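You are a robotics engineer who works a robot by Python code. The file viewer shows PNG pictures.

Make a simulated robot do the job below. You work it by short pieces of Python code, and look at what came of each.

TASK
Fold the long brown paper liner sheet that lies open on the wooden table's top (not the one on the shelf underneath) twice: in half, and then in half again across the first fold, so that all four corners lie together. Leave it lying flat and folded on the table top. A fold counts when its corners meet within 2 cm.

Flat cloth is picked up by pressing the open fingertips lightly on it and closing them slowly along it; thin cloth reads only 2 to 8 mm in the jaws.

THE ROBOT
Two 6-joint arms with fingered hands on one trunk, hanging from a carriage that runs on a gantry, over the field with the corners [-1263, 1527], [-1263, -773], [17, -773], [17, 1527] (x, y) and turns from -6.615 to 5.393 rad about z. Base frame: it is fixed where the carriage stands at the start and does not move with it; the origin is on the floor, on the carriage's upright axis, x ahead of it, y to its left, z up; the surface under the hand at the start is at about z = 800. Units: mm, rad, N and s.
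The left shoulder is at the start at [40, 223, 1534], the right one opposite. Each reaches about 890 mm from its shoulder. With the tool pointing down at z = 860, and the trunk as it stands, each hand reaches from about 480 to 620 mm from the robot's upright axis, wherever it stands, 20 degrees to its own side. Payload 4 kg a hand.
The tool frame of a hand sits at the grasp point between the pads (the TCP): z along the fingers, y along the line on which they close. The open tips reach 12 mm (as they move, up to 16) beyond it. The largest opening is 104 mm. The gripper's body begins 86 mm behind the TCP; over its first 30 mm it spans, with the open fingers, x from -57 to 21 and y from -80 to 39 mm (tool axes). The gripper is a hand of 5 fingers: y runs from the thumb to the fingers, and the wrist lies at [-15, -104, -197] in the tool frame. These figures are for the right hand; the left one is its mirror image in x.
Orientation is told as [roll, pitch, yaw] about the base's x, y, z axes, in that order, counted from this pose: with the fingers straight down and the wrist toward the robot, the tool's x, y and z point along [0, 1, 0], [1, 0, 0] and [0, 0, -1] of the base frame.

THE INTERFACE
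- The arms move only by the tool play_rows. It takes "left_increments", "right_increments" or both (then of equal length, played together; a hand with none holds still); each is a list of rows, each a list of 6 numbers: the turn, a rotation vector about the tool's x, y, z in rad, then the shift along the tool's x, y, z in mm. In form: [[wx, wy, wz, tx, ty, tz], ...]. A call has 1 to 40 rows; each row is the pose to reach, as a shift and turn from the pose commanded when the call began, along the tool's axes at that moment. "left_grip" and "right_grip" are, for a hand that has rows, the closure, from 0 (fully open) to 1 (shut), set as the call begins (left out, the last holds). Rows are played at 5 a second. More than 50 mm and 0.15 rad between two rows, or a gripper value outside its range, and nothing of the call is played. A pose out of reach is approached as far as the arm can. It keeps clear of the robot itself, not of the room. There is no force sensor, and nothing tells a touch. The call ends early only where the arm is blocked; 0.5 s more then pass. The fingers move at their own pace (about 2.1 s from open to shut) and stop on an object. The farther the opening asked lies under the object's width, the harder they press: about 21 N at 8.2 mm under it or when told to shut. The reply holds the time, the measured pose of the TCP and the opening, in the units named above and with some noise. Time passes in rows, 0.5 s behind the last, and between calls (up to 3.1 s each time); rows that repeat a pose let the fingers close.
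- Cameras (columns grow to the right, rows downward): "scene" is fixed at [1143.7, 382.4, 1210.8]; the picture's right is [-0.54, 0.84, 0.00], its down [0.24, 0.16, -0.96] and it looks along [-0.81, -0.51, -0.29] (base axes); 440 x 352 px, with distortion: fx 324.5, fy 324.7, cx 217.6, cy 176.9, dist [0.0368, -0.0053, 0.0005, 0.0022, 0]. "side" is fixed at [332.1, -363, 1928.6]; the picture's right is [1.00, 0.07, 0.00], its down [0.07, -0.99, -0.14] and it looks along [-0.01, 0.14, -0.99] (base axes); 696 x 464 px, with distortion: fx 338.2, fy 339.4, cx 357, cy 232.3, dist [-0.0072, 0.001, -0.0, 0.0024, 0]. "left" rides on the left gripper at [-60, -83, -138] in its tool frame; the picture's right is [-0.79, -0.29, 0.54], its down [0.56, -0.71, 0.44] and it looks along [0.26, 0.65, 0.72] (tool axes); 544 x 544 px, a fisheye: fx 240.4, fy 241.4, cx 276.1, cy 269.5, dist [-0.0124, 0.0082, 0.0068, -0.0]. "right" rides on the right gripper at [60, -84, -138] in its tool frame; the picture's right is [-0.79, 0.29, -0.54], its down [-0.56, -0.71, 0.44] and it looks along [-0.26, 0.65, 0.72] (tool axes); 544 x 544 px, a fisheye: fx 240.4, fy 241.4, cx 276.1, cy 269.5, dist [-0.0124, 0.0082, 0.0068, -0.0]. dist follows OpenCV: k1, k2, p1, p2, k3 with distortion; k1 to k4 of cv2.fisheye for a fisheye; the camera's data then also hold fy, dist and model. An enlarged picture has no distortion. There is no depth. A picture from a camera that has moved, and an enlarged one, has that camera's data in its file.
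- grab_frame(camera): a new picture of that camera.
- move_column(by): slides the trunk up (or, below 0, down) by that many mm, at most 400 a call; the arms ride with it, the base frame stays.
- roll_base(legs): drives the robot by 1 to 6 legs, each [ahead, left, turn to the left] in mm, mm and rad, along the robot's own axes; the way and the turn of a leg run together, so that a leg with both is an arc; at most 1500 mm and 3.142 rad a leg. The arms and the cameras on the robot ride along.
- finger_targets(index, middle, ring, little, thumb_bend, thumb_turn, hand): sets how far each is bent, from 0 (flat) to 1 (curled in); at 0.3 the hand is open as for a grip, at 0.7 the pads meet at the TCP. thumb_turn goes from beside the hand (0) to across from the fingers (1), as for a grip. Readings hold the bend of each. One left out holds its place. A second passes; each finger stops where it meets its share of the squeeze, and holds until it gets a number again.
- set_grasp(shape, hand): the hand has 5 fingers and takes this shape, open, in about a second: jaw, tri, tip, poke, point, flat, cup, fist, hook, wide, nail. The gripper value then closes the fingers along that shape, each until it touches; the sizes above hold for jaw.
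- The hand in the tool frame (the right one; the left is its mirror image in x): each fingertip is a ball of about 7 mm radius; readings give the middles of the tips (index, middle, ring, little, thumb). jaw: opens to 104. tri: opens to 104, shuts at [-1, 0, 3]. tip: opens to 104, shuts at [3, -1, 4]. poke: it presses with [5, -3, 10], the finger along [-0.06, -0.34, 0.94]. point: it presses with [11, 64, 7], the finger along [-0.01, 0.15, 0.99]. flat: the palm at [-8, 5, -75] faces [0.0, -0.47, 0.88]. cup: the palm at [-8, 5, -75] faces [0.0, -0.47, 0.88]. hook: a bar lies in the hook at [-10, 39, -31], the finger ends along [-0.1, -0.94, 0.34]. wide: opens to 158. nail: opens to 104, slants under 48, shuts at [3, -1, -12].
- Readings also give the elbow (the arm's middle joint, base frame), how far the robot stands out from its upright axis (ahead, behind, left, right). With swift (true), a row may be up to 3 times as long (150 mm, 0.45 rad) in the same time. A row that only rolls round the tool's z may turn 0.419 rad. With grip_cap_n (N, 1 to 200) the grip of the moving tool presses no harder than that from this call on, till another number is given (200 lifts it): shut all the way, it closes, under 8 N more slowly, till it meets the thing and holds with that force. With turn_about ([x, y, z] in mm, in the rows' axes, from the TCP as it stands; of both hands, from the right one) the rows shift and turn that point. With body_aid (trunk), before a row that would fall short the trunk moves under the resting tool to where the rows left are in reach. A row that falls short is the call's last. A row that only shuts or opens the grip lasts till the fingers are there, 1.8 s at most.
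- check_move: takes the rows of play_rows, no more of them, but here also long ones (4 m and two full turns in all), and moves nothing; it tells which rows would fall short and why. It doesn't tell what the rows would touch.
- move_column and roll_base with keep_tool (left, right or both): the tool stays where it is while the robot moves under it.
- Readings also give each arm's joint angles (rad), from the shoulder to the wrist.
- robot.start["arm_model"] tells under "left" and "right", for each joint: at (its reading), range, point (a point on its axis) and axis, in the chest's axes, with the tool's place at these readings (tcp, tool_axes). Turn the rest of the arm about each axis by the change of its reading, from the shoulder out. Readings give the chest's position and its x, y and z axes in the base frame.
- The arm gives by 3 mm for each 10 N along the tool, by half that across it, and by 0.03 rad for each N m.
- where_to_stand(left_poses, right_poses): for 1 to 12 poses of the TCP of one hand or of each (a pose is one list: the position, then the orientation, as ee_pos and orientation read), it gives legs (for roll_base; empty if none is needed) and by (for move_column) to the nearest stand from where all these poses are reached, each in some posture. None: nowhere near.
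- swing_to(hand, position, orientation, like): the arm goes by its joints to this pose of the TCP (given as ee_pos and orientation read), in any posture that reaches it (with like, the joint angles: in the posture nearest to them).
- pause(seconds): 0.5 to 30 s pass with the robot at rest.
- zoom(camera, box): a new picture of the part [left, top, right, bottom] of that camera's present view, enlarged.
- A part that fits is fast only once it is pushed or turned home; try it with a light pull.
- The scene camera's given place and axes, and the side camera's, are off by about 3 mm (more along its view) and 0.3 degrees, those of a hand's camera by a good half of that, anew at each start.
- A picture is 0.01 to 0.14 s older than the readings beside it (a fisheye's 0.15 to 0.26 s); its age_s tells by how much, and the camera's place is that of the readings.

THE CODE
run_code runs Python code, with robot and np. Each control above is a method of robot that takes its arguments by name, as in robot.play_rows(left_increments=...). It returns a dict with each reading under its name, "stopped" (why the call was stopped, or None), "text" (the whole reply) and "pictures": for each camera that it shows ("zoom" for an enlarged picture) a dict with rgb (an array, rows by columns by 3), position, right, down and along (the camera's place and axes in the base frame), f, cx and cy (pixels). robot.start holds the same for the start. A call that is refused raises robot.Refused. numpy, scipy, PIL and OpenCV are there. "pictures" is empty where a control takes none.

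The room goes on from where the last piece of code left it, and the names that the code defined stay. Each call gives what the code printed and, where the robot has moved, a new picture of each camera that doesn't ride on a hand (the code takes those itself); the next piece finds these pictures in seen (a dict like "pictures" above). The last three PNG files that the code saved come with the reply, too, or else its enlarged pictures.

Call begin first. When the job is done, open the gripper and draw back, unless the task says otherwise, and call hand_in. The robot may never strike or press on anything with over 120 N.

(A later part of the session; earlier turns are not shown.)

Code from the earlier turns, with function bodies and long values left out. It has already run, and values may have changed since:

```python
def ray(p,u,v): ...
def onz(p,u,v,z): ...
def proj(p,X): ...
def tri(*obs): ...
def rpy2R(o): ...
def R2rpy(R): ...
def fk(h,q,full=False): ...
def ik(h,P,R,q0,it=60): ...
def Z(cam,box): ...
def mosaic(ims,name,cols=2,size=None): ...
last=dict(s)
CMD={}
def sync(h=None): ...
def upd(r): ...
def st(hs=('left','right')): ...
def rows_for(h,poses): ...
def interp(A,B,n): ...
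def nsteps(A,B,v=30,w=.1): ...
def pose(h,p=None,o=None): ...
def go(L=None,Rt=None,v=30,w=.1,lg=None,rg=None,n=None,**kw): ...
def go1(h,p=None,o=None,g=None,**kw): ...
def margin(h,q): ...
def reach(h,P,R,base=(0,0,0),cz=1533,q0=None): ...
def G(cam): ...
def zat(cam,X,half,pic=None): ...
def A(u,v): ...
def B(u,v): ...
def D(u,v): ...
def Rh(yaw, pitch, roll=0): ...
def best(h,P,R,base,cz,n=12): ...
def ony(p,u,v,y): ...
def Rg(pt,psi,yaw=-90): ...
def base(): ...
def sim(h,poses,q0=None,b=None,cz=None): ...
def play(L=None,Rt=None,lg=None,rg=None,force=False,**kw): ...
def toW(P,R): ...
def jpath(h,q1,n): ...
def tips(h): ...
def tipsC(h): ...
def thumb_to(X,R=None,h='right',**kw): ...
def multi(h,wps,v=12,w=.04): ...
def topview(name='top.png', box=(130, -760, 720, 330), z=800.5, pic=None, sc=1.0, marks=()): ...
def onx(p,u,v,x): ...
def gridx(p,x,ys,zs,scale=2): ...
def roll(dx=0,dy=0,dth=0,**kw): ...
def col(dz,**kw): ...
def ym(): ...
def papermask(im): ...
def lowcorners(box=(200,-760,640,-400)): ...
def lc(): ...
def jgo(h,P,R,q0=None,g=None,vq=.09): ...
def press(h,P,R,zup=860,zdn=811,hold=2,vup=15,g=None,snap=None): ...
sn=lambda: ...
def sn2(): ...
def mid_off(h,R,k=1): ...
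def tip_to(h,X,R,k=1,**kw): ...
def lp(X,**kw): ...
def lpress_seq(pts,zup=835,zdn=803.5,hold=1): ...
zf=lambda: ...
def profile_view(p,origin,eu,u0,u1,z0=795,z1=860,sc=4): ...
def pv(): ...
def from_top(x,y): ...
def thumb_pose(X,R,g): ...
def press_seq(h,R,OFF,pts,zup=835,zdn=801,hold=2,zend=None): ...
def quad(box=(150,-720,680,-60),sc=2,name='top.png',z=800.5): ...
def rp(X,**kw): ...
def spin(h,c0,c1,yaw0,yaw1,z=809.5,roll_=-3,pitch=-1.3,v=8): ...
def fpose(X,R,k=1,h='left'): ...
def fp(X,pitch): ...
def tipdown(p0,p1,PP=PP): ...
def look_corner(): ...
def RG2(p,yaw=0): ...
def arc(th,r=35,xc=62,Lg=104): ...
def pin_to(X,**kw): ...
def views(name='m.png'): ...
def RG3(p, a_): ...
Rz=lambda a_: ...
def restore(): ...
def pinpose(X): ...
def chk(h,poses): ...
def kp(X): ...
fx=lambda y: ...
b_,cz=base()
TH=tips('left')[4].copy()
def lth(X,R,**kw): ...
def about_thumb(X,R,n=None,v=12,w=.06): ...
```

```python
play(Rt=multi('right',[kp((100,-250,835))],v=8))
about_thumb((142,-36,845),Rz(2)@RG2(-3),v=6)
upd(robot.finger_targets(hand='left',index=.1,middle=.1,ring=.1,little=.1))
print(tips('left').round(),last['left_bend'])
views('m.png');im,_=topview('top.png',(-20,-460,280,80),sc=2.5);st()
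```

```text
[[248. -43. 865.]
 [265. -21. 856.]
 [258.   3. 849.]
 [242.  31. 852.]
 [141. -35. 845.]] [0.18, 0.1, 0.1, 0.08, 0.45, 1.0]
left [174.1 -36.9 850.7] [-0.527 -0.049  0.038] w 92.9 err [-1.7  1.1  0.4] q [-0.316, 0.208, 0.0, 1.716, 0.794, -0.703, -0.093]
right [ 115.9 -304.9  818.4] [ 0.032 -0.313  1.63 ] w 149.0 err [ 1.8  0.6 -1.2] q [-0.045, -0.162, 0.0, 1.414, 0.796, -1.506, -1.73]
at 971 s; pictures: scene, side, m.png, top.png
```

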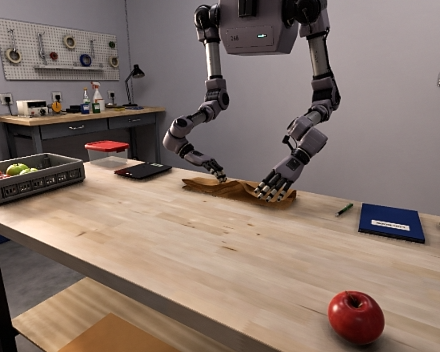

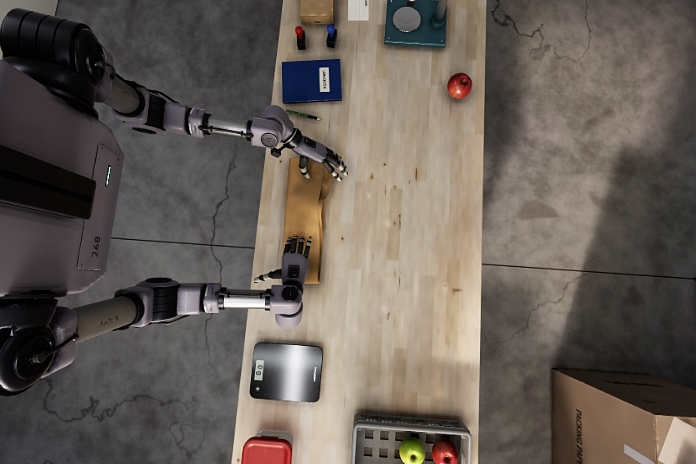

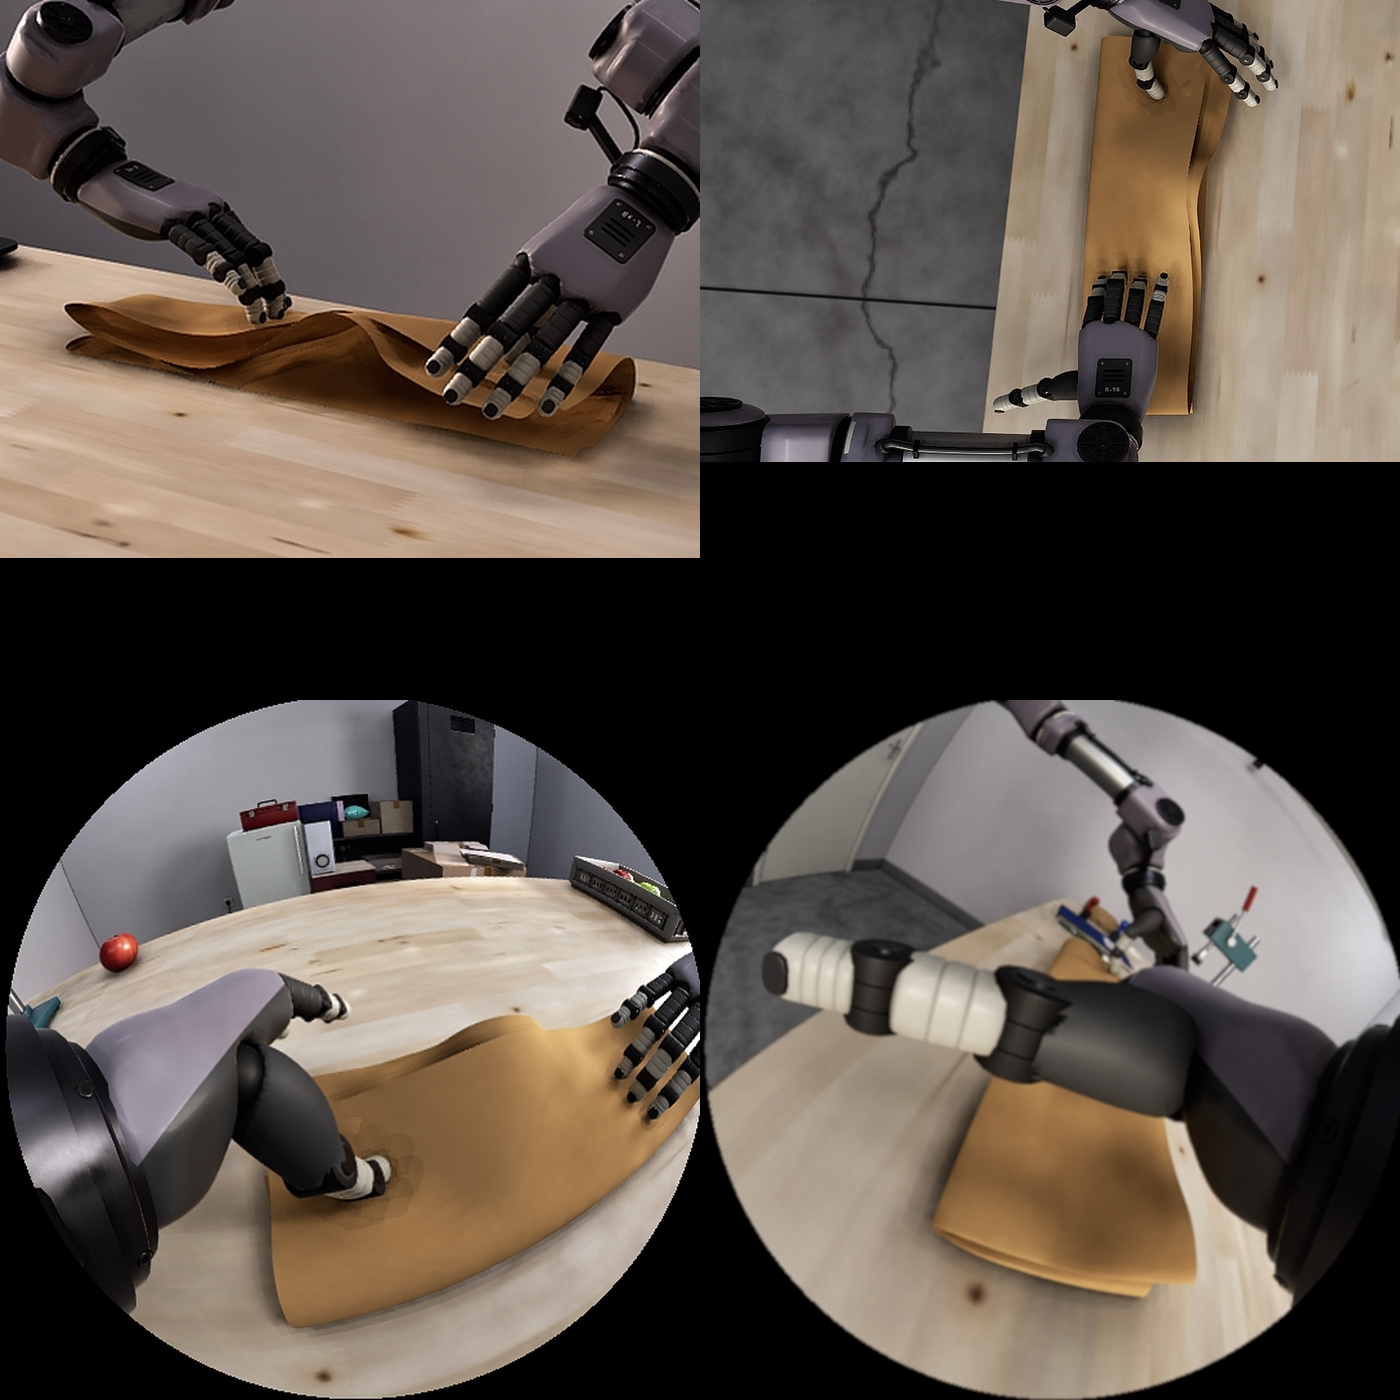

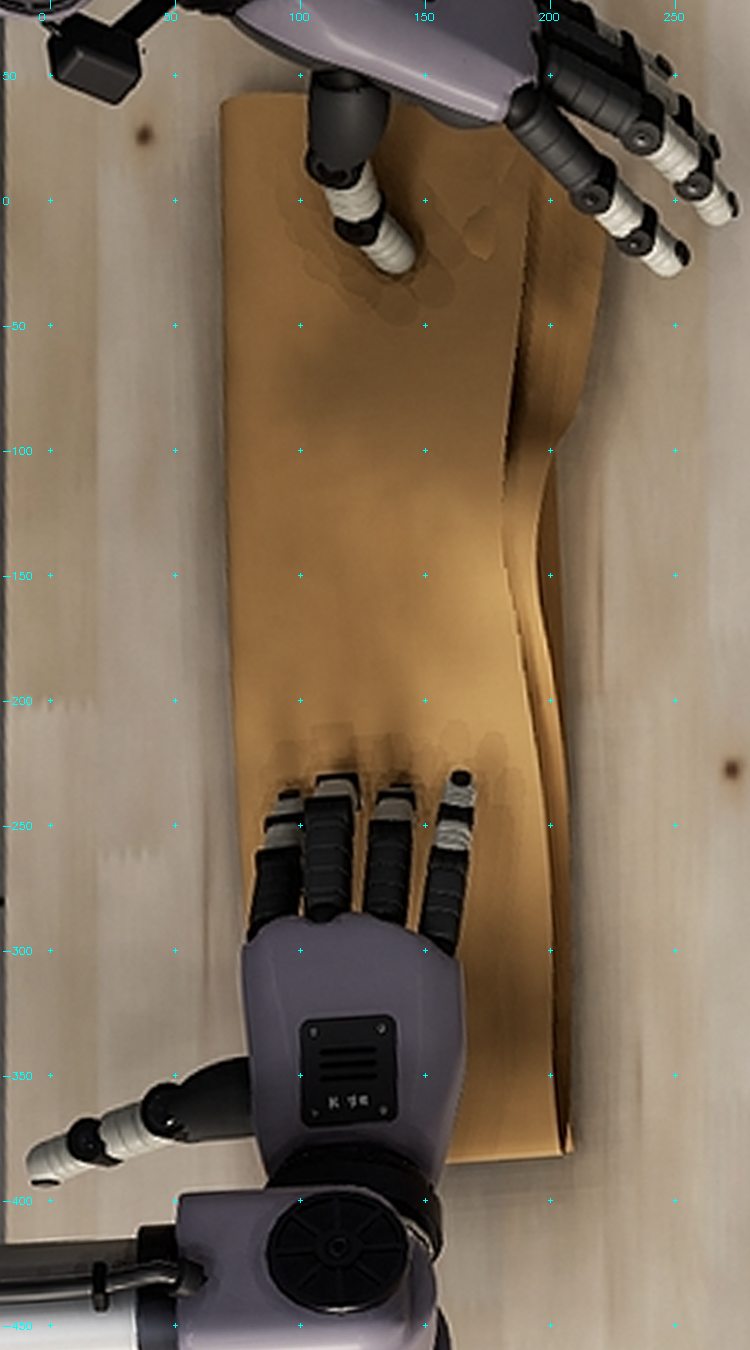

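```python
a=zat('scene',(150,0,825),26);b=zat('scene',(190,-130,830),30)
c=G('left')
mosaic([a,b,zat('left',(190,-110,840),100,c),zat('side',(150,-40,830),45)],'m.png',2,size=740)
```

```text
at 971 s; pictures: m.png
```

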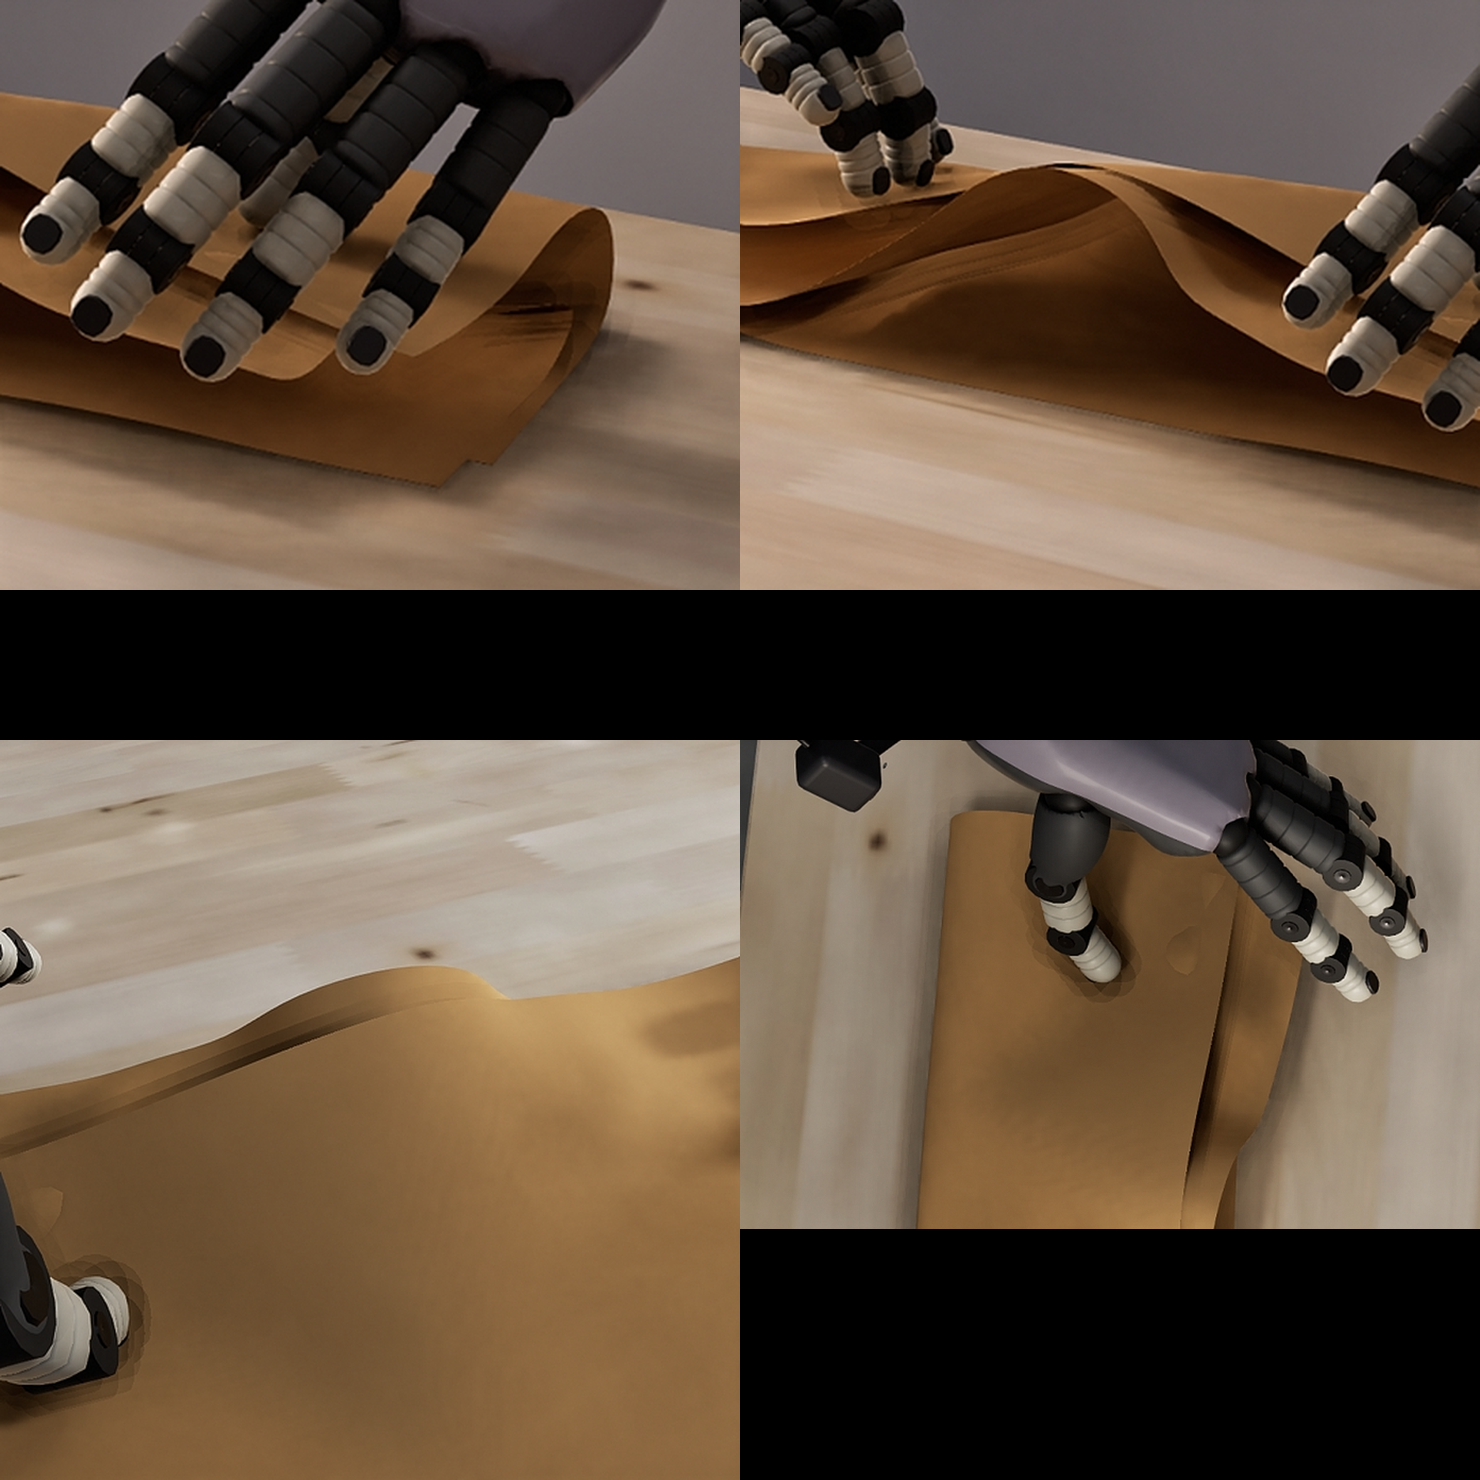

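```python
about_thumb((140,-30,915),Rz(2)@RG2(-3),v=8)
go1('left',CMD['left'][0]+[0,90,30],CMD['left'][1],v=20)
views('m.png');im,_=topview('top.png',(-20,-460,280,80),sc=2.5);st()
```

```text
left [171.8  58.  951. ] [-0.527 -0.049  0.038] w 96.0 err [-0.8  0.1  0.1] q [-0.457, 0.67, 0.0, 1.963, 0.969, -0.637, 0.234]
right [ 115.9 -305.   818.3] [ 0.032 -0.313  1.63 ] w 149.0 err [ 1.8  0.5 -1.3] q [-0.045, -0.161, 0.0, 1.414, 0.796, -1.504, -1.73]
at 975 s; pictures: scene, side, m.png, top.png
```

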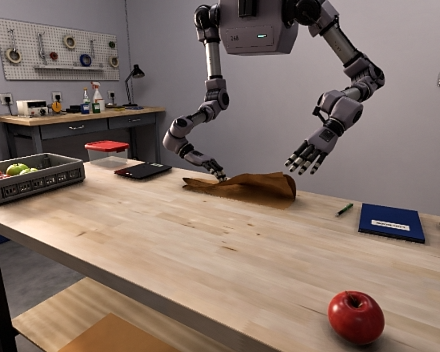

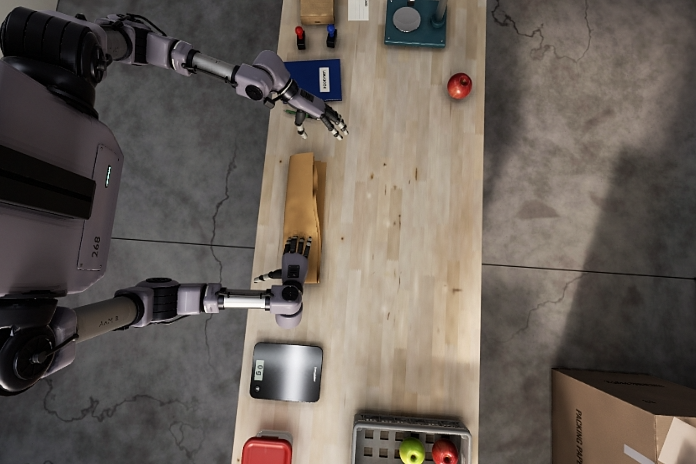

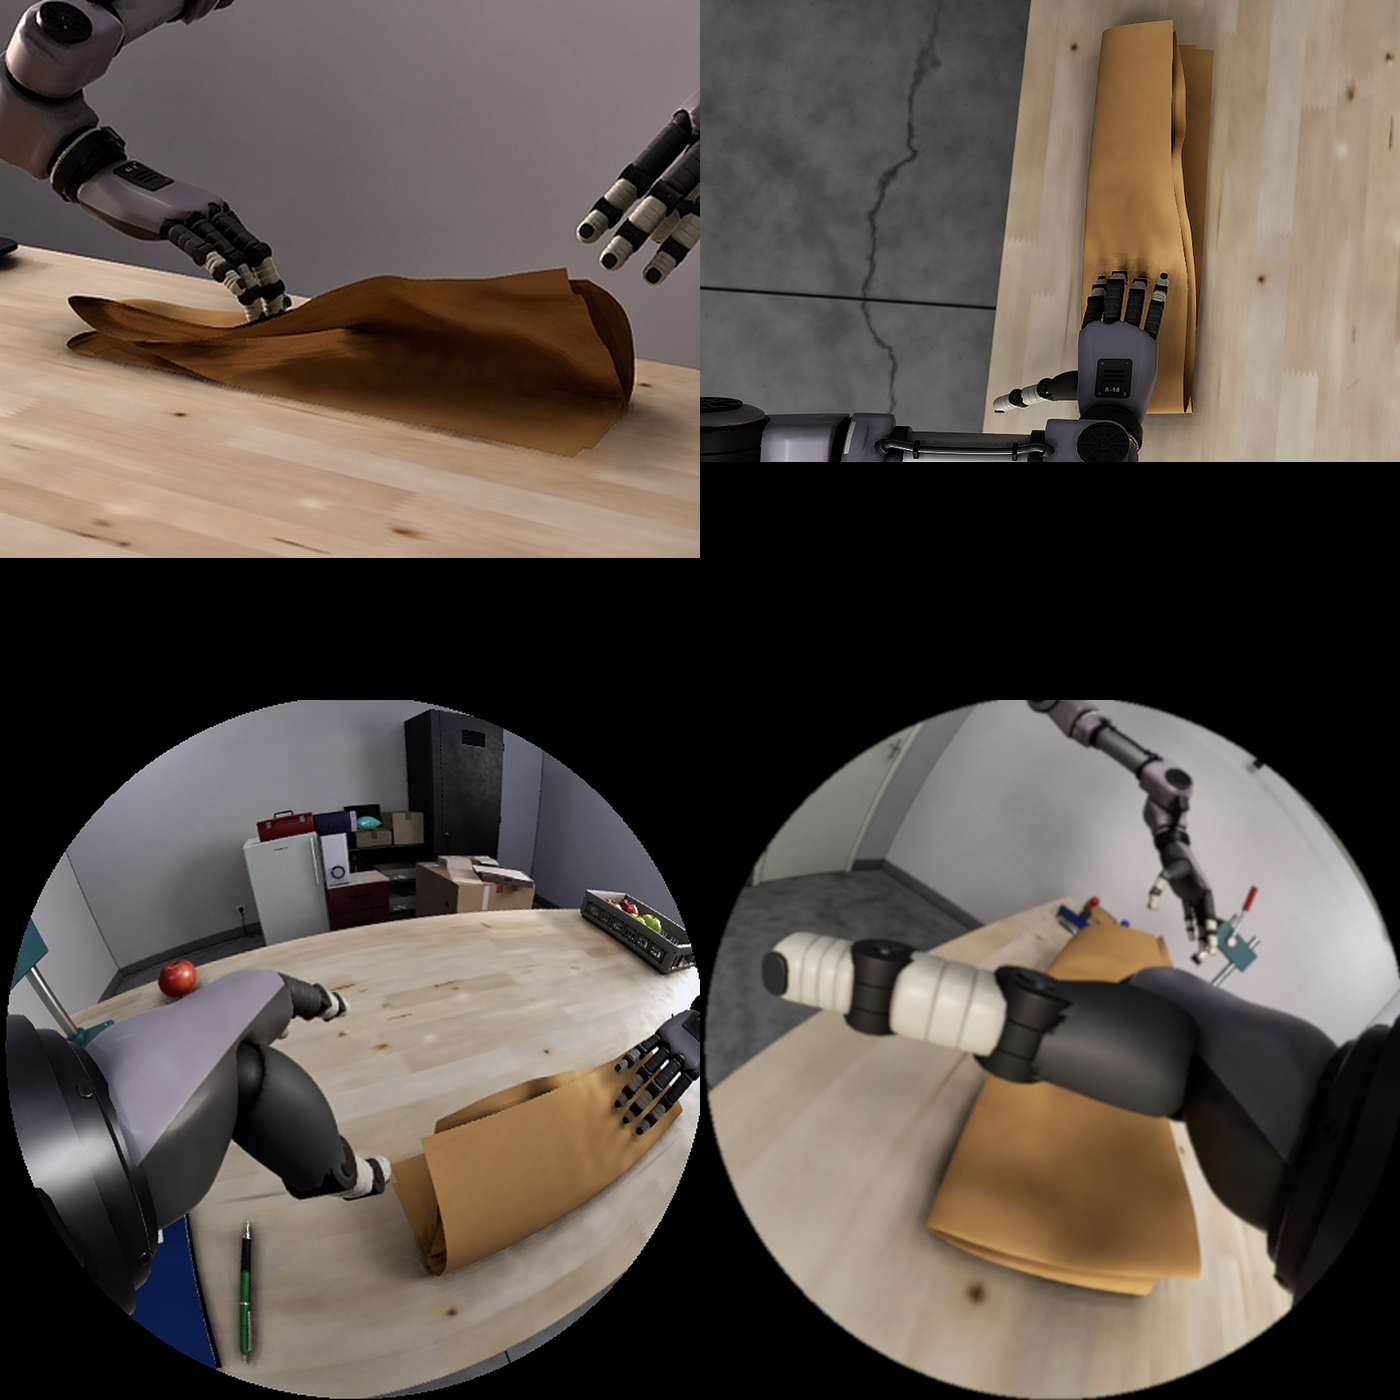

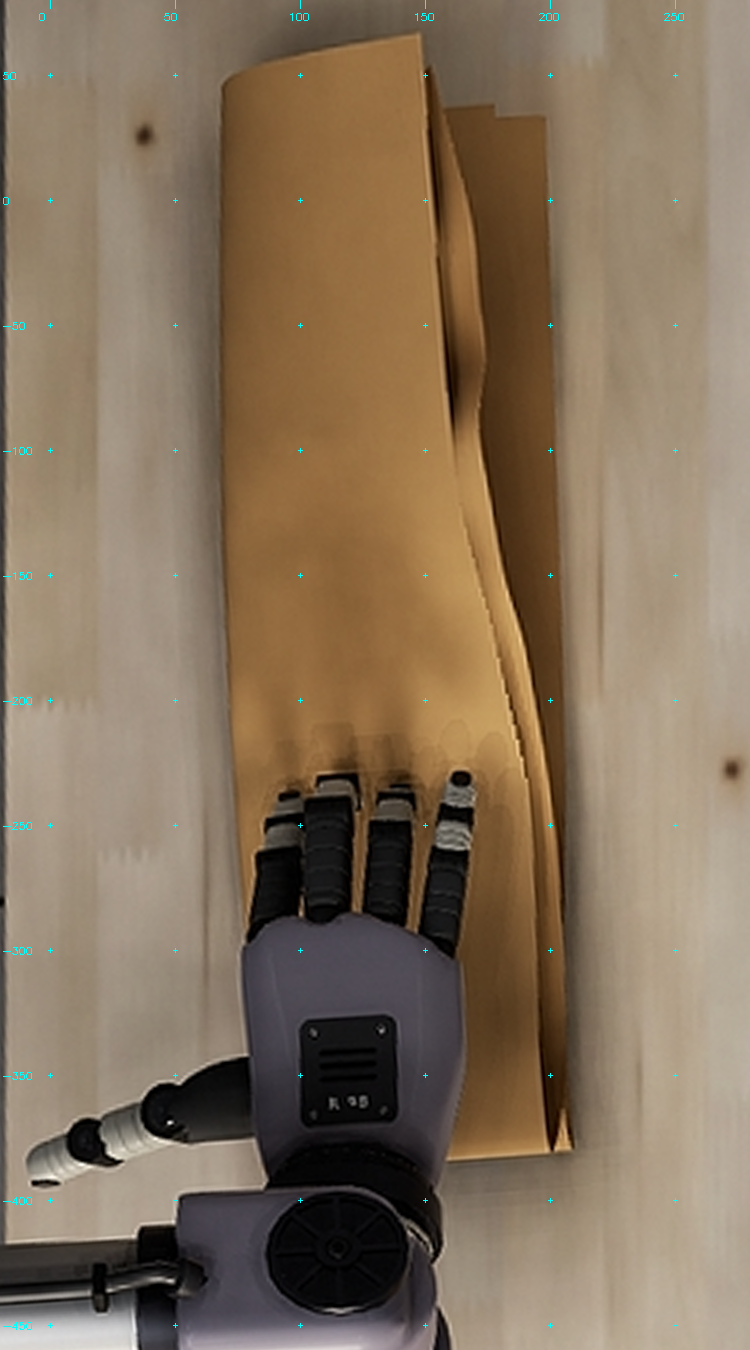

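```python
b_,cz=base()
Rv=Rh(-80,-25,0);Pv=np.array([150,110,905.])
q,e=reach('left',Pv,Rv,b_,cz,np.array(last['left_joint angles']));print(np.round(q,2),e)
print(chk('left',[(CMD['left'][0]+[0,30,0],CMD['left'][1]),(Pv+[0,0,40],Rh(-50,-15,0)),(Pv,Rv)])[:300])
```

```text
[ 0.03  0.71  0.    1.19  1.81 -1.52 -1.84] 0.00043423141577381364
every row is in reach
left fingertips at the last pose, as now bent (base frame): [[149.0, 43.0, 943.0], [174.0, 33.0, 950.0], [196.0, 45.0, 953.0], [216.0, 70.0, 962.0], [150.0, 140.0, 889.0]]
at 975 s; pictures: scene, side
```

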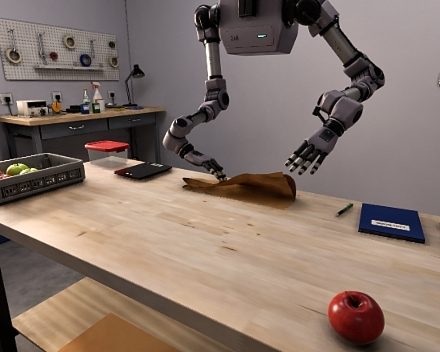

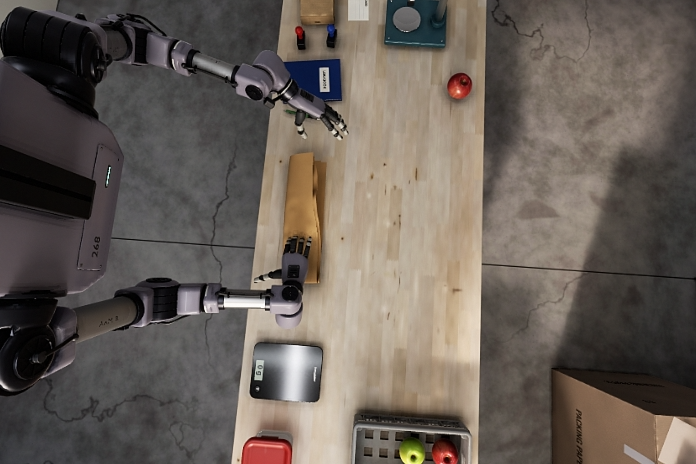

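```python
Pv=np.array([170,125,895.]);Rv=Rh(-80,-30,0)
play(L=multi('left',[(CMD['left'][0]+[0,30,0],CMD['left'][1]),(Pv+[0,0,50],Rh(-50,-15,0)),(Pv,Rv)],v=25,w=.1))
c=G('left');z=zat('left',(125,35,845),75,c)
pv=profile_view(z,(0,36,0),np.array([1.,0,0]),50,220,790,930,sc=4.3)
mosaic([c,z,pv,zat('scene',(130,20,850),30)],'m.png',2,size=740);print(c['position'])
```

```text
[ 85.8 254.1 974.3]
at 979 s; pictures: scene, side, m.png
```

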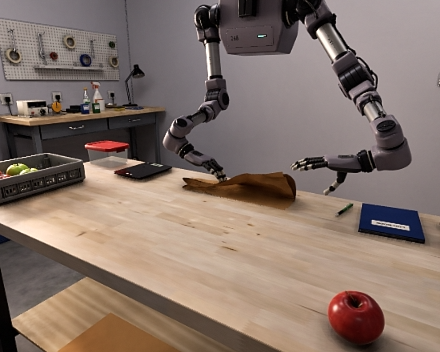

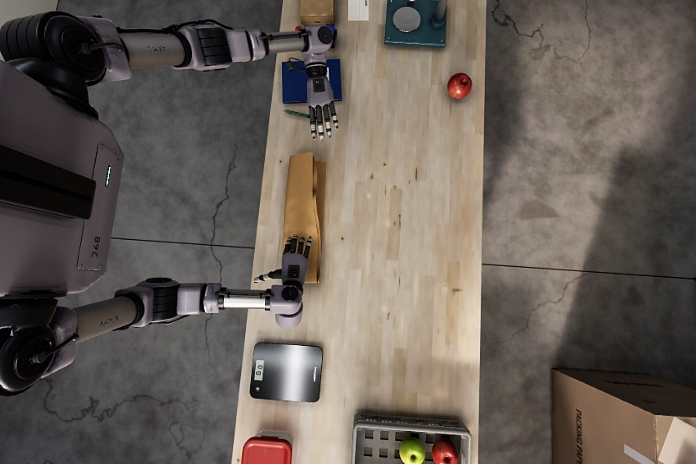

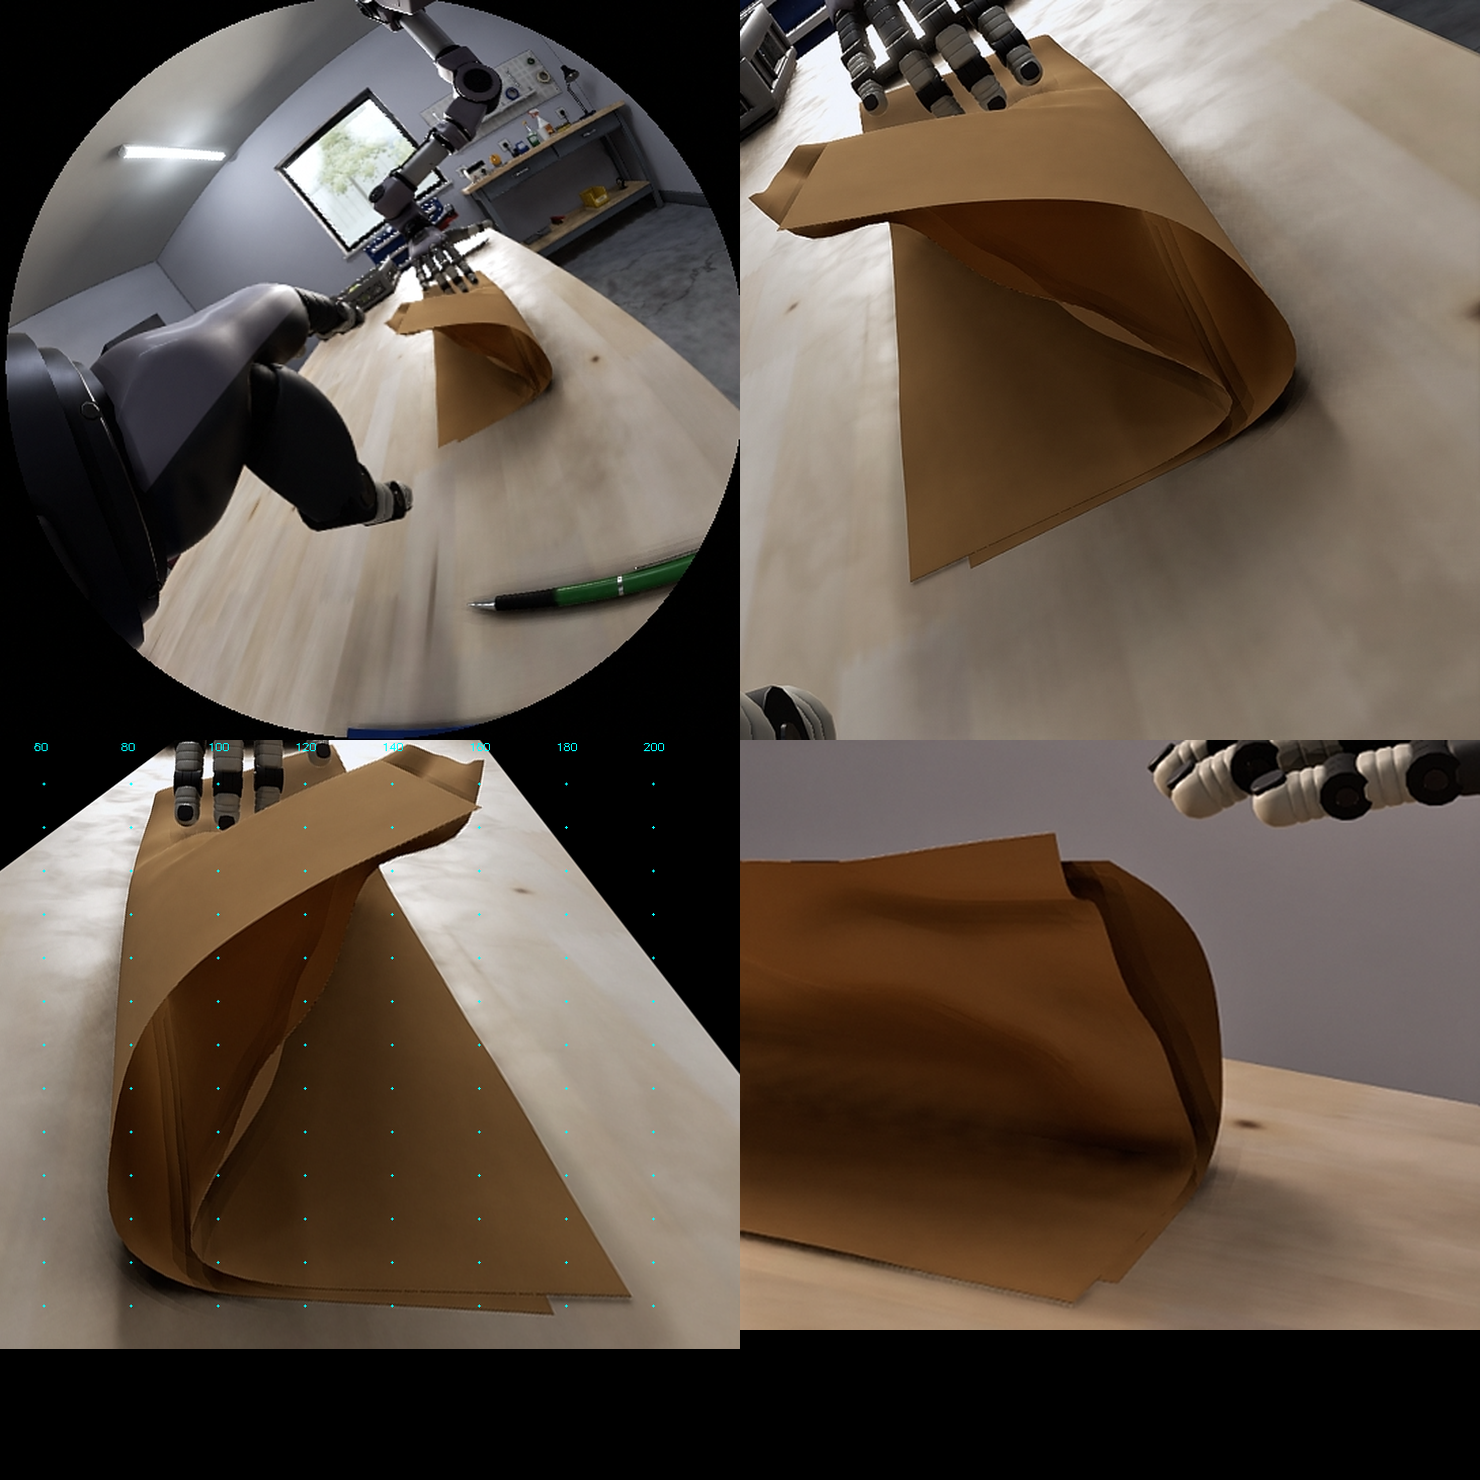

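```python
go1('left',CMD['left'][0]+[0,-20,70],Rh(-88,-20,0),v=25)
r=roll(0,45,keep_tool='both');print(base())
play(Rt=multi('right',[kp((118,-262,836))],v=10))
play(Rt=multi('right',[kp((118,-262,805))],v=6)+[kp((118,-262,805))])
upd(robot.finger_targets(hand='left',index=.3,middle=.28,ring=.3,little=.1,thumb_bend=0,thumb_turn=.1))
upd(robot.finger_targets(hand='left',index=.3,middle=.28,ring=.3,little=.1,thumb_bend=0,thumb_turn=.1))
print(last['left_bend'],last['left_fingertips'])
views('m.png');im,_=topview('top.png',(-20,-460,280,80),sc=2.5);st()
```

```text
((-195.5, -228.9, 0.009), 1455.0)
[0.34, 0.27, 0.3, 0.08, 0.08, 0.7] [[-11.1, 53.9, 4.0], [10.2, 64.1, 3.1], [30.9, 58.2, -0.4], [57.3, 70.0, -30.7], [-41.4, -75.4, -12.0]]
left [171.4 104.4 965.2] [-1.000e-03 -3.500e-01 -1.537e+00] w 120.2 err [ 0.1 -0.1 -0.1] q [0.009, 0.693, 0.0, 1.559, 1.688, -1.555, -1.56]
right [ 132.3 -316.4  792.2] [ 0.034 -0.323  1.633] w 149.2 err [0.2 1.1 2.6] q [0.047, -0.019, 0.0, 1.229, 0.949, -1.468, -1.82]
at 988 s; pictures: scene, side, m.png, top.png
```

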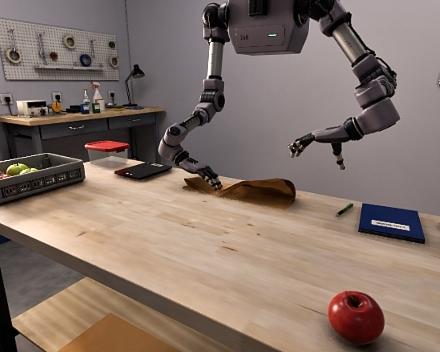

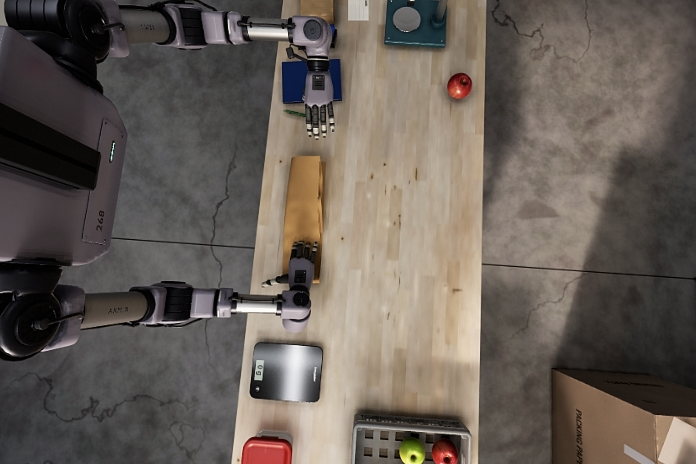

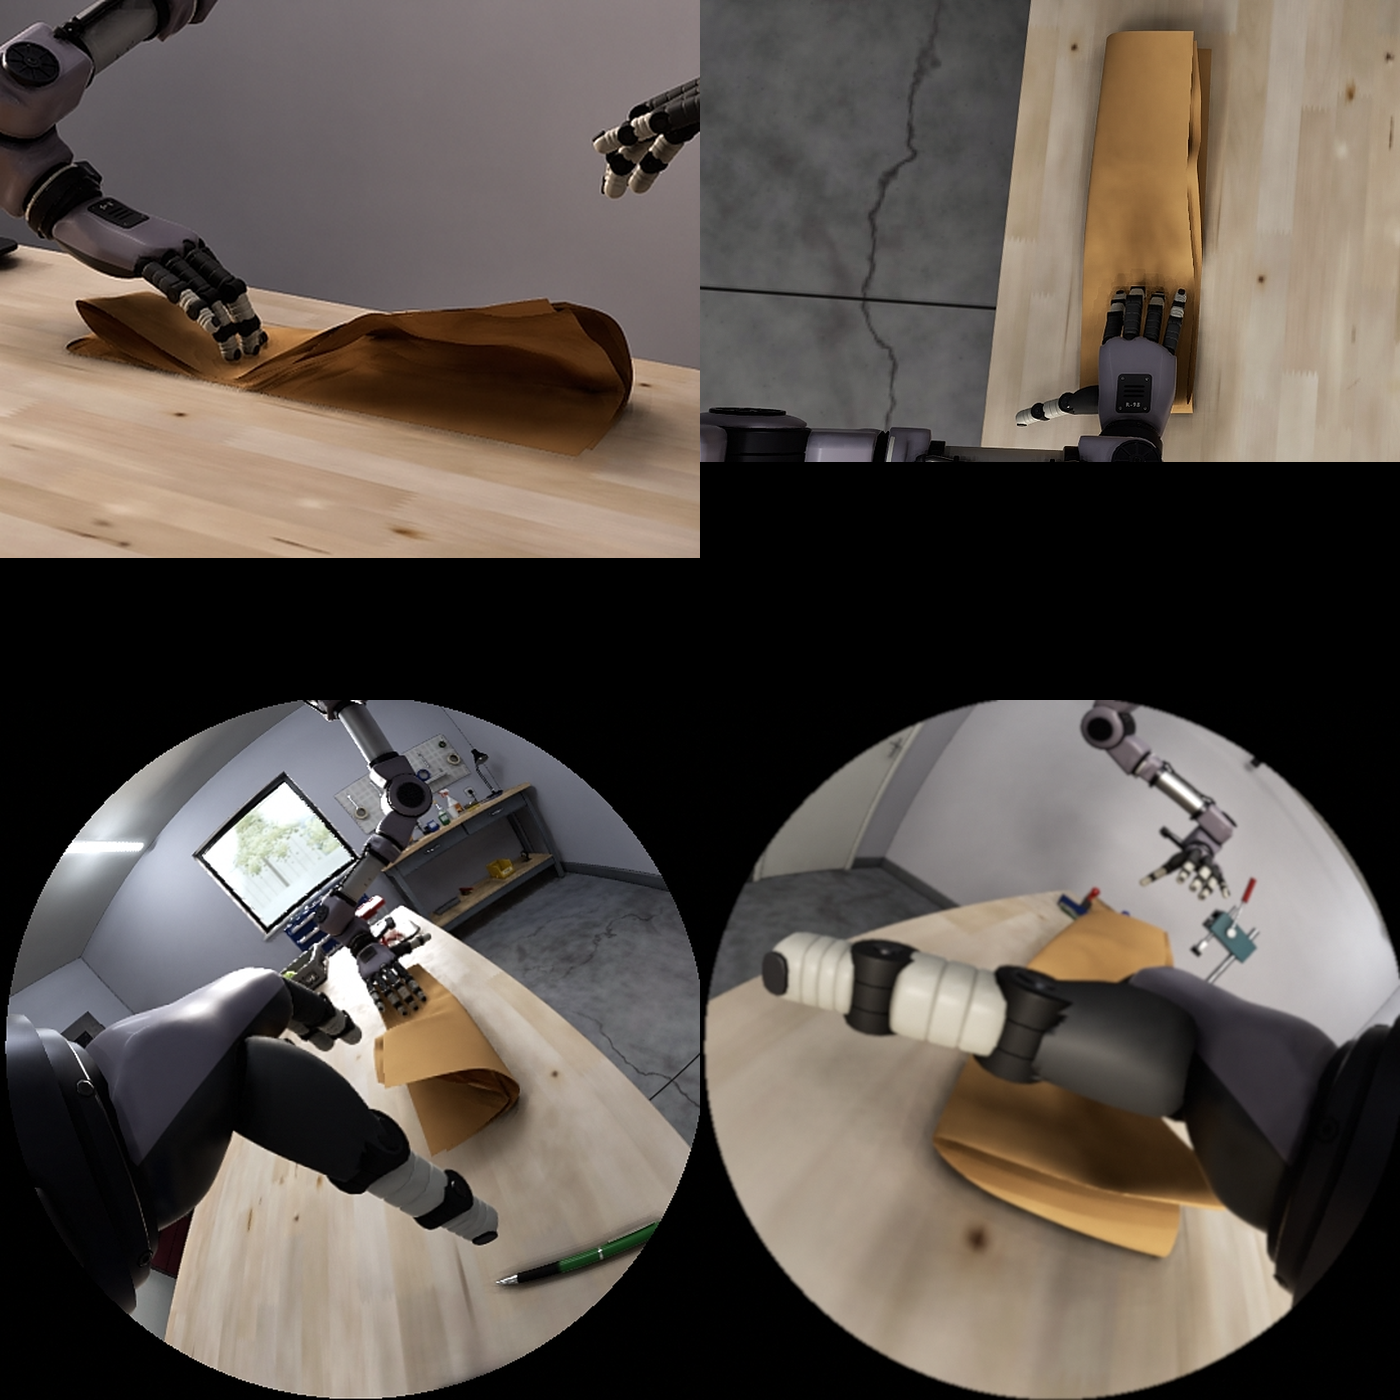

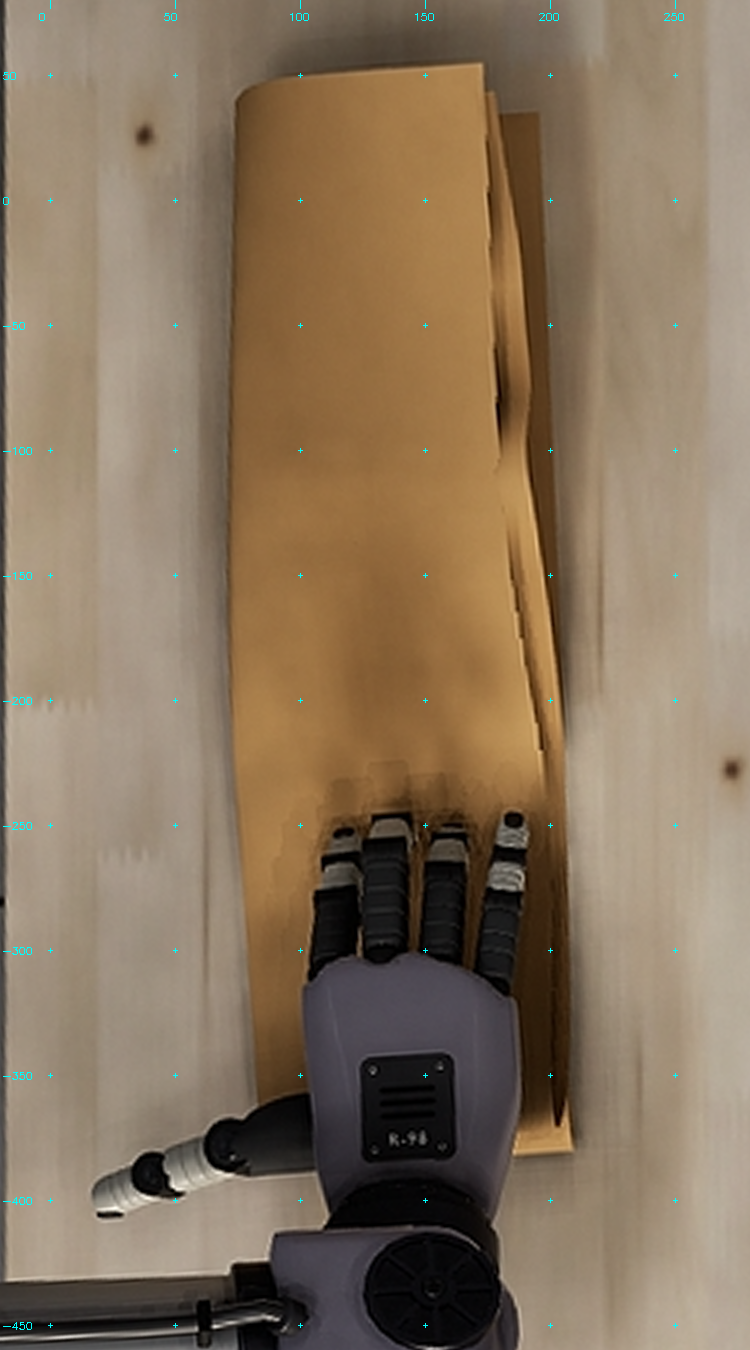

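```python
for i in range(3):
    upd(robot.finger_targets(hand='left',index=.3,middle=.28,ring=.3,little=.1,thumb_bend=0,thumb_turn=.1))
    print(last['left_bend'])
    if last['left_bend'][5]<.2: break
FTL=np.array(last['left_fingertips']);print(FTL)
RL=Rh(-87,-18,-2);OFFLK=RL@FTL[0];print((FTL@RL.T-OFFLK).round(1))
def lp(X): return (np.array(X,float)-OFFLK,RL)
print(chk('left',[lp((110,-60,930)),lp((110,-180,900)),lp((110,-180,830)),lp((90,-200,803)),lp((88,-220,803)),lp((88,-240,803))])[:250])
```

```text
[0.34, 0.28, 0.3, 0.08, 0.02, 0.52]
[0.3, 0.28, 0.3, 0.08, 0.08, 0.34]
[0.3, 0.28, 0.3, 0.08, 0.1, 0.15]
[[ -10.2   57.3    2.8]
 [   9.5   62.1    2.7]
 [  30.9   58.2   -0.4]
 [  57.3   70.   -30.7]
 [-101.7  -53.1  -66.6]]
[[  0.    0.    0. ]
 [ 19.9  -3.7   0.9]
 [ 41.1   1.8   2. ]
 [ 68.7   1.1  33.5]
 [-95.6 122.6  34.9]]
every row is in reach
left fingertips at the last pose, as now bent (base frame): [[86.0, -240.0, 803.0], [107.0, -244.0, 804.0], [128.0, -238.0, 805.0], [156.0, -239.0, 836.0], [-9.0, -117.0, 839.0]]
at 992 s; pictures: scene, side
```

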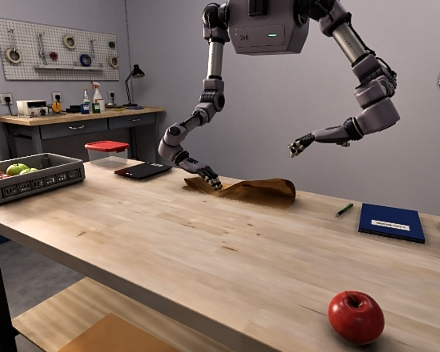

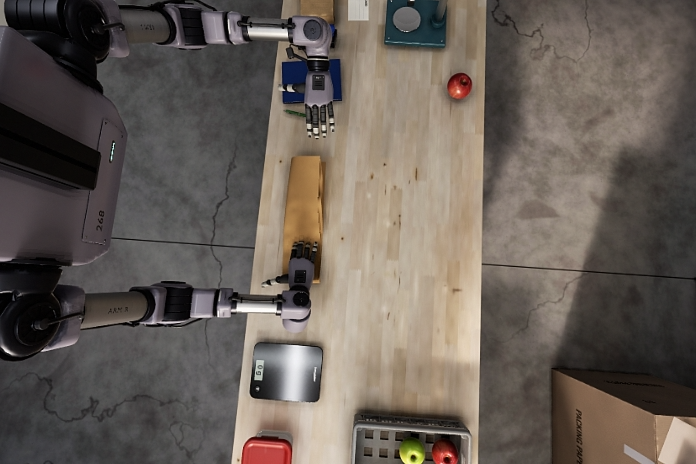

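```python
play(L=multi('left',[lp((112,-60,950)),lp((112,-180,920))],v=30,w=.1))
play(L=multi('left',[lp((112,-180,850))],v=12))
play(Rt=multi('right',[kp((118,-262,850)),kp((125,-280,915))],v=14))
r=upd(robot.set_grasp(shape='jaw',hand='right'));print(last['right_bend'],last['right_fingertips'])
RJ=Rh(92,0,2)
print(chk('right',[(np.array([165,-318,900.]),RJ),(np.array([165,-318,808.]),RJ)])[:300])
views('m.png');st()
```

```text
[0.3, 0.3, 0.3, 0.3, 0.28, 0.97] [[11.0, 59.5, 2.7], [-10.3, 59.2, 3.8], [-31.0, 58.3, 0.8], [-53.5, 54.9, -18.1], [0.8, -60.4, 2.3]]
right hand would fall short: row 1, 2 (row 1: the arm would meet the robot's body; short by 5.0 mm and 0.052 rad; another posture of the arm reaches the last pose; with body_aid the robot looks for a place from which the rows are in reach)
right fingertips at the last pose, as now bent (base frame):
left [ 118.4 -124.3  834. ] [-0.039 -0.314 -1.517] w 150.7 err [-1.  -0.  -0.6] q [-0.098, 0.016, 0.0, 1.538, 0.981, -1.491, -1.632]
right [ 139.3 -334.7  898.4] [ 0.033 -0.312  1.635] w 102.0 err [ 0.2  0.8 -1.2] q [-0.056, 0.023, 0.0, 1.709, 0.986, -1.684, -1.513]
at 999 s; pictures: scene, side, m.png
```

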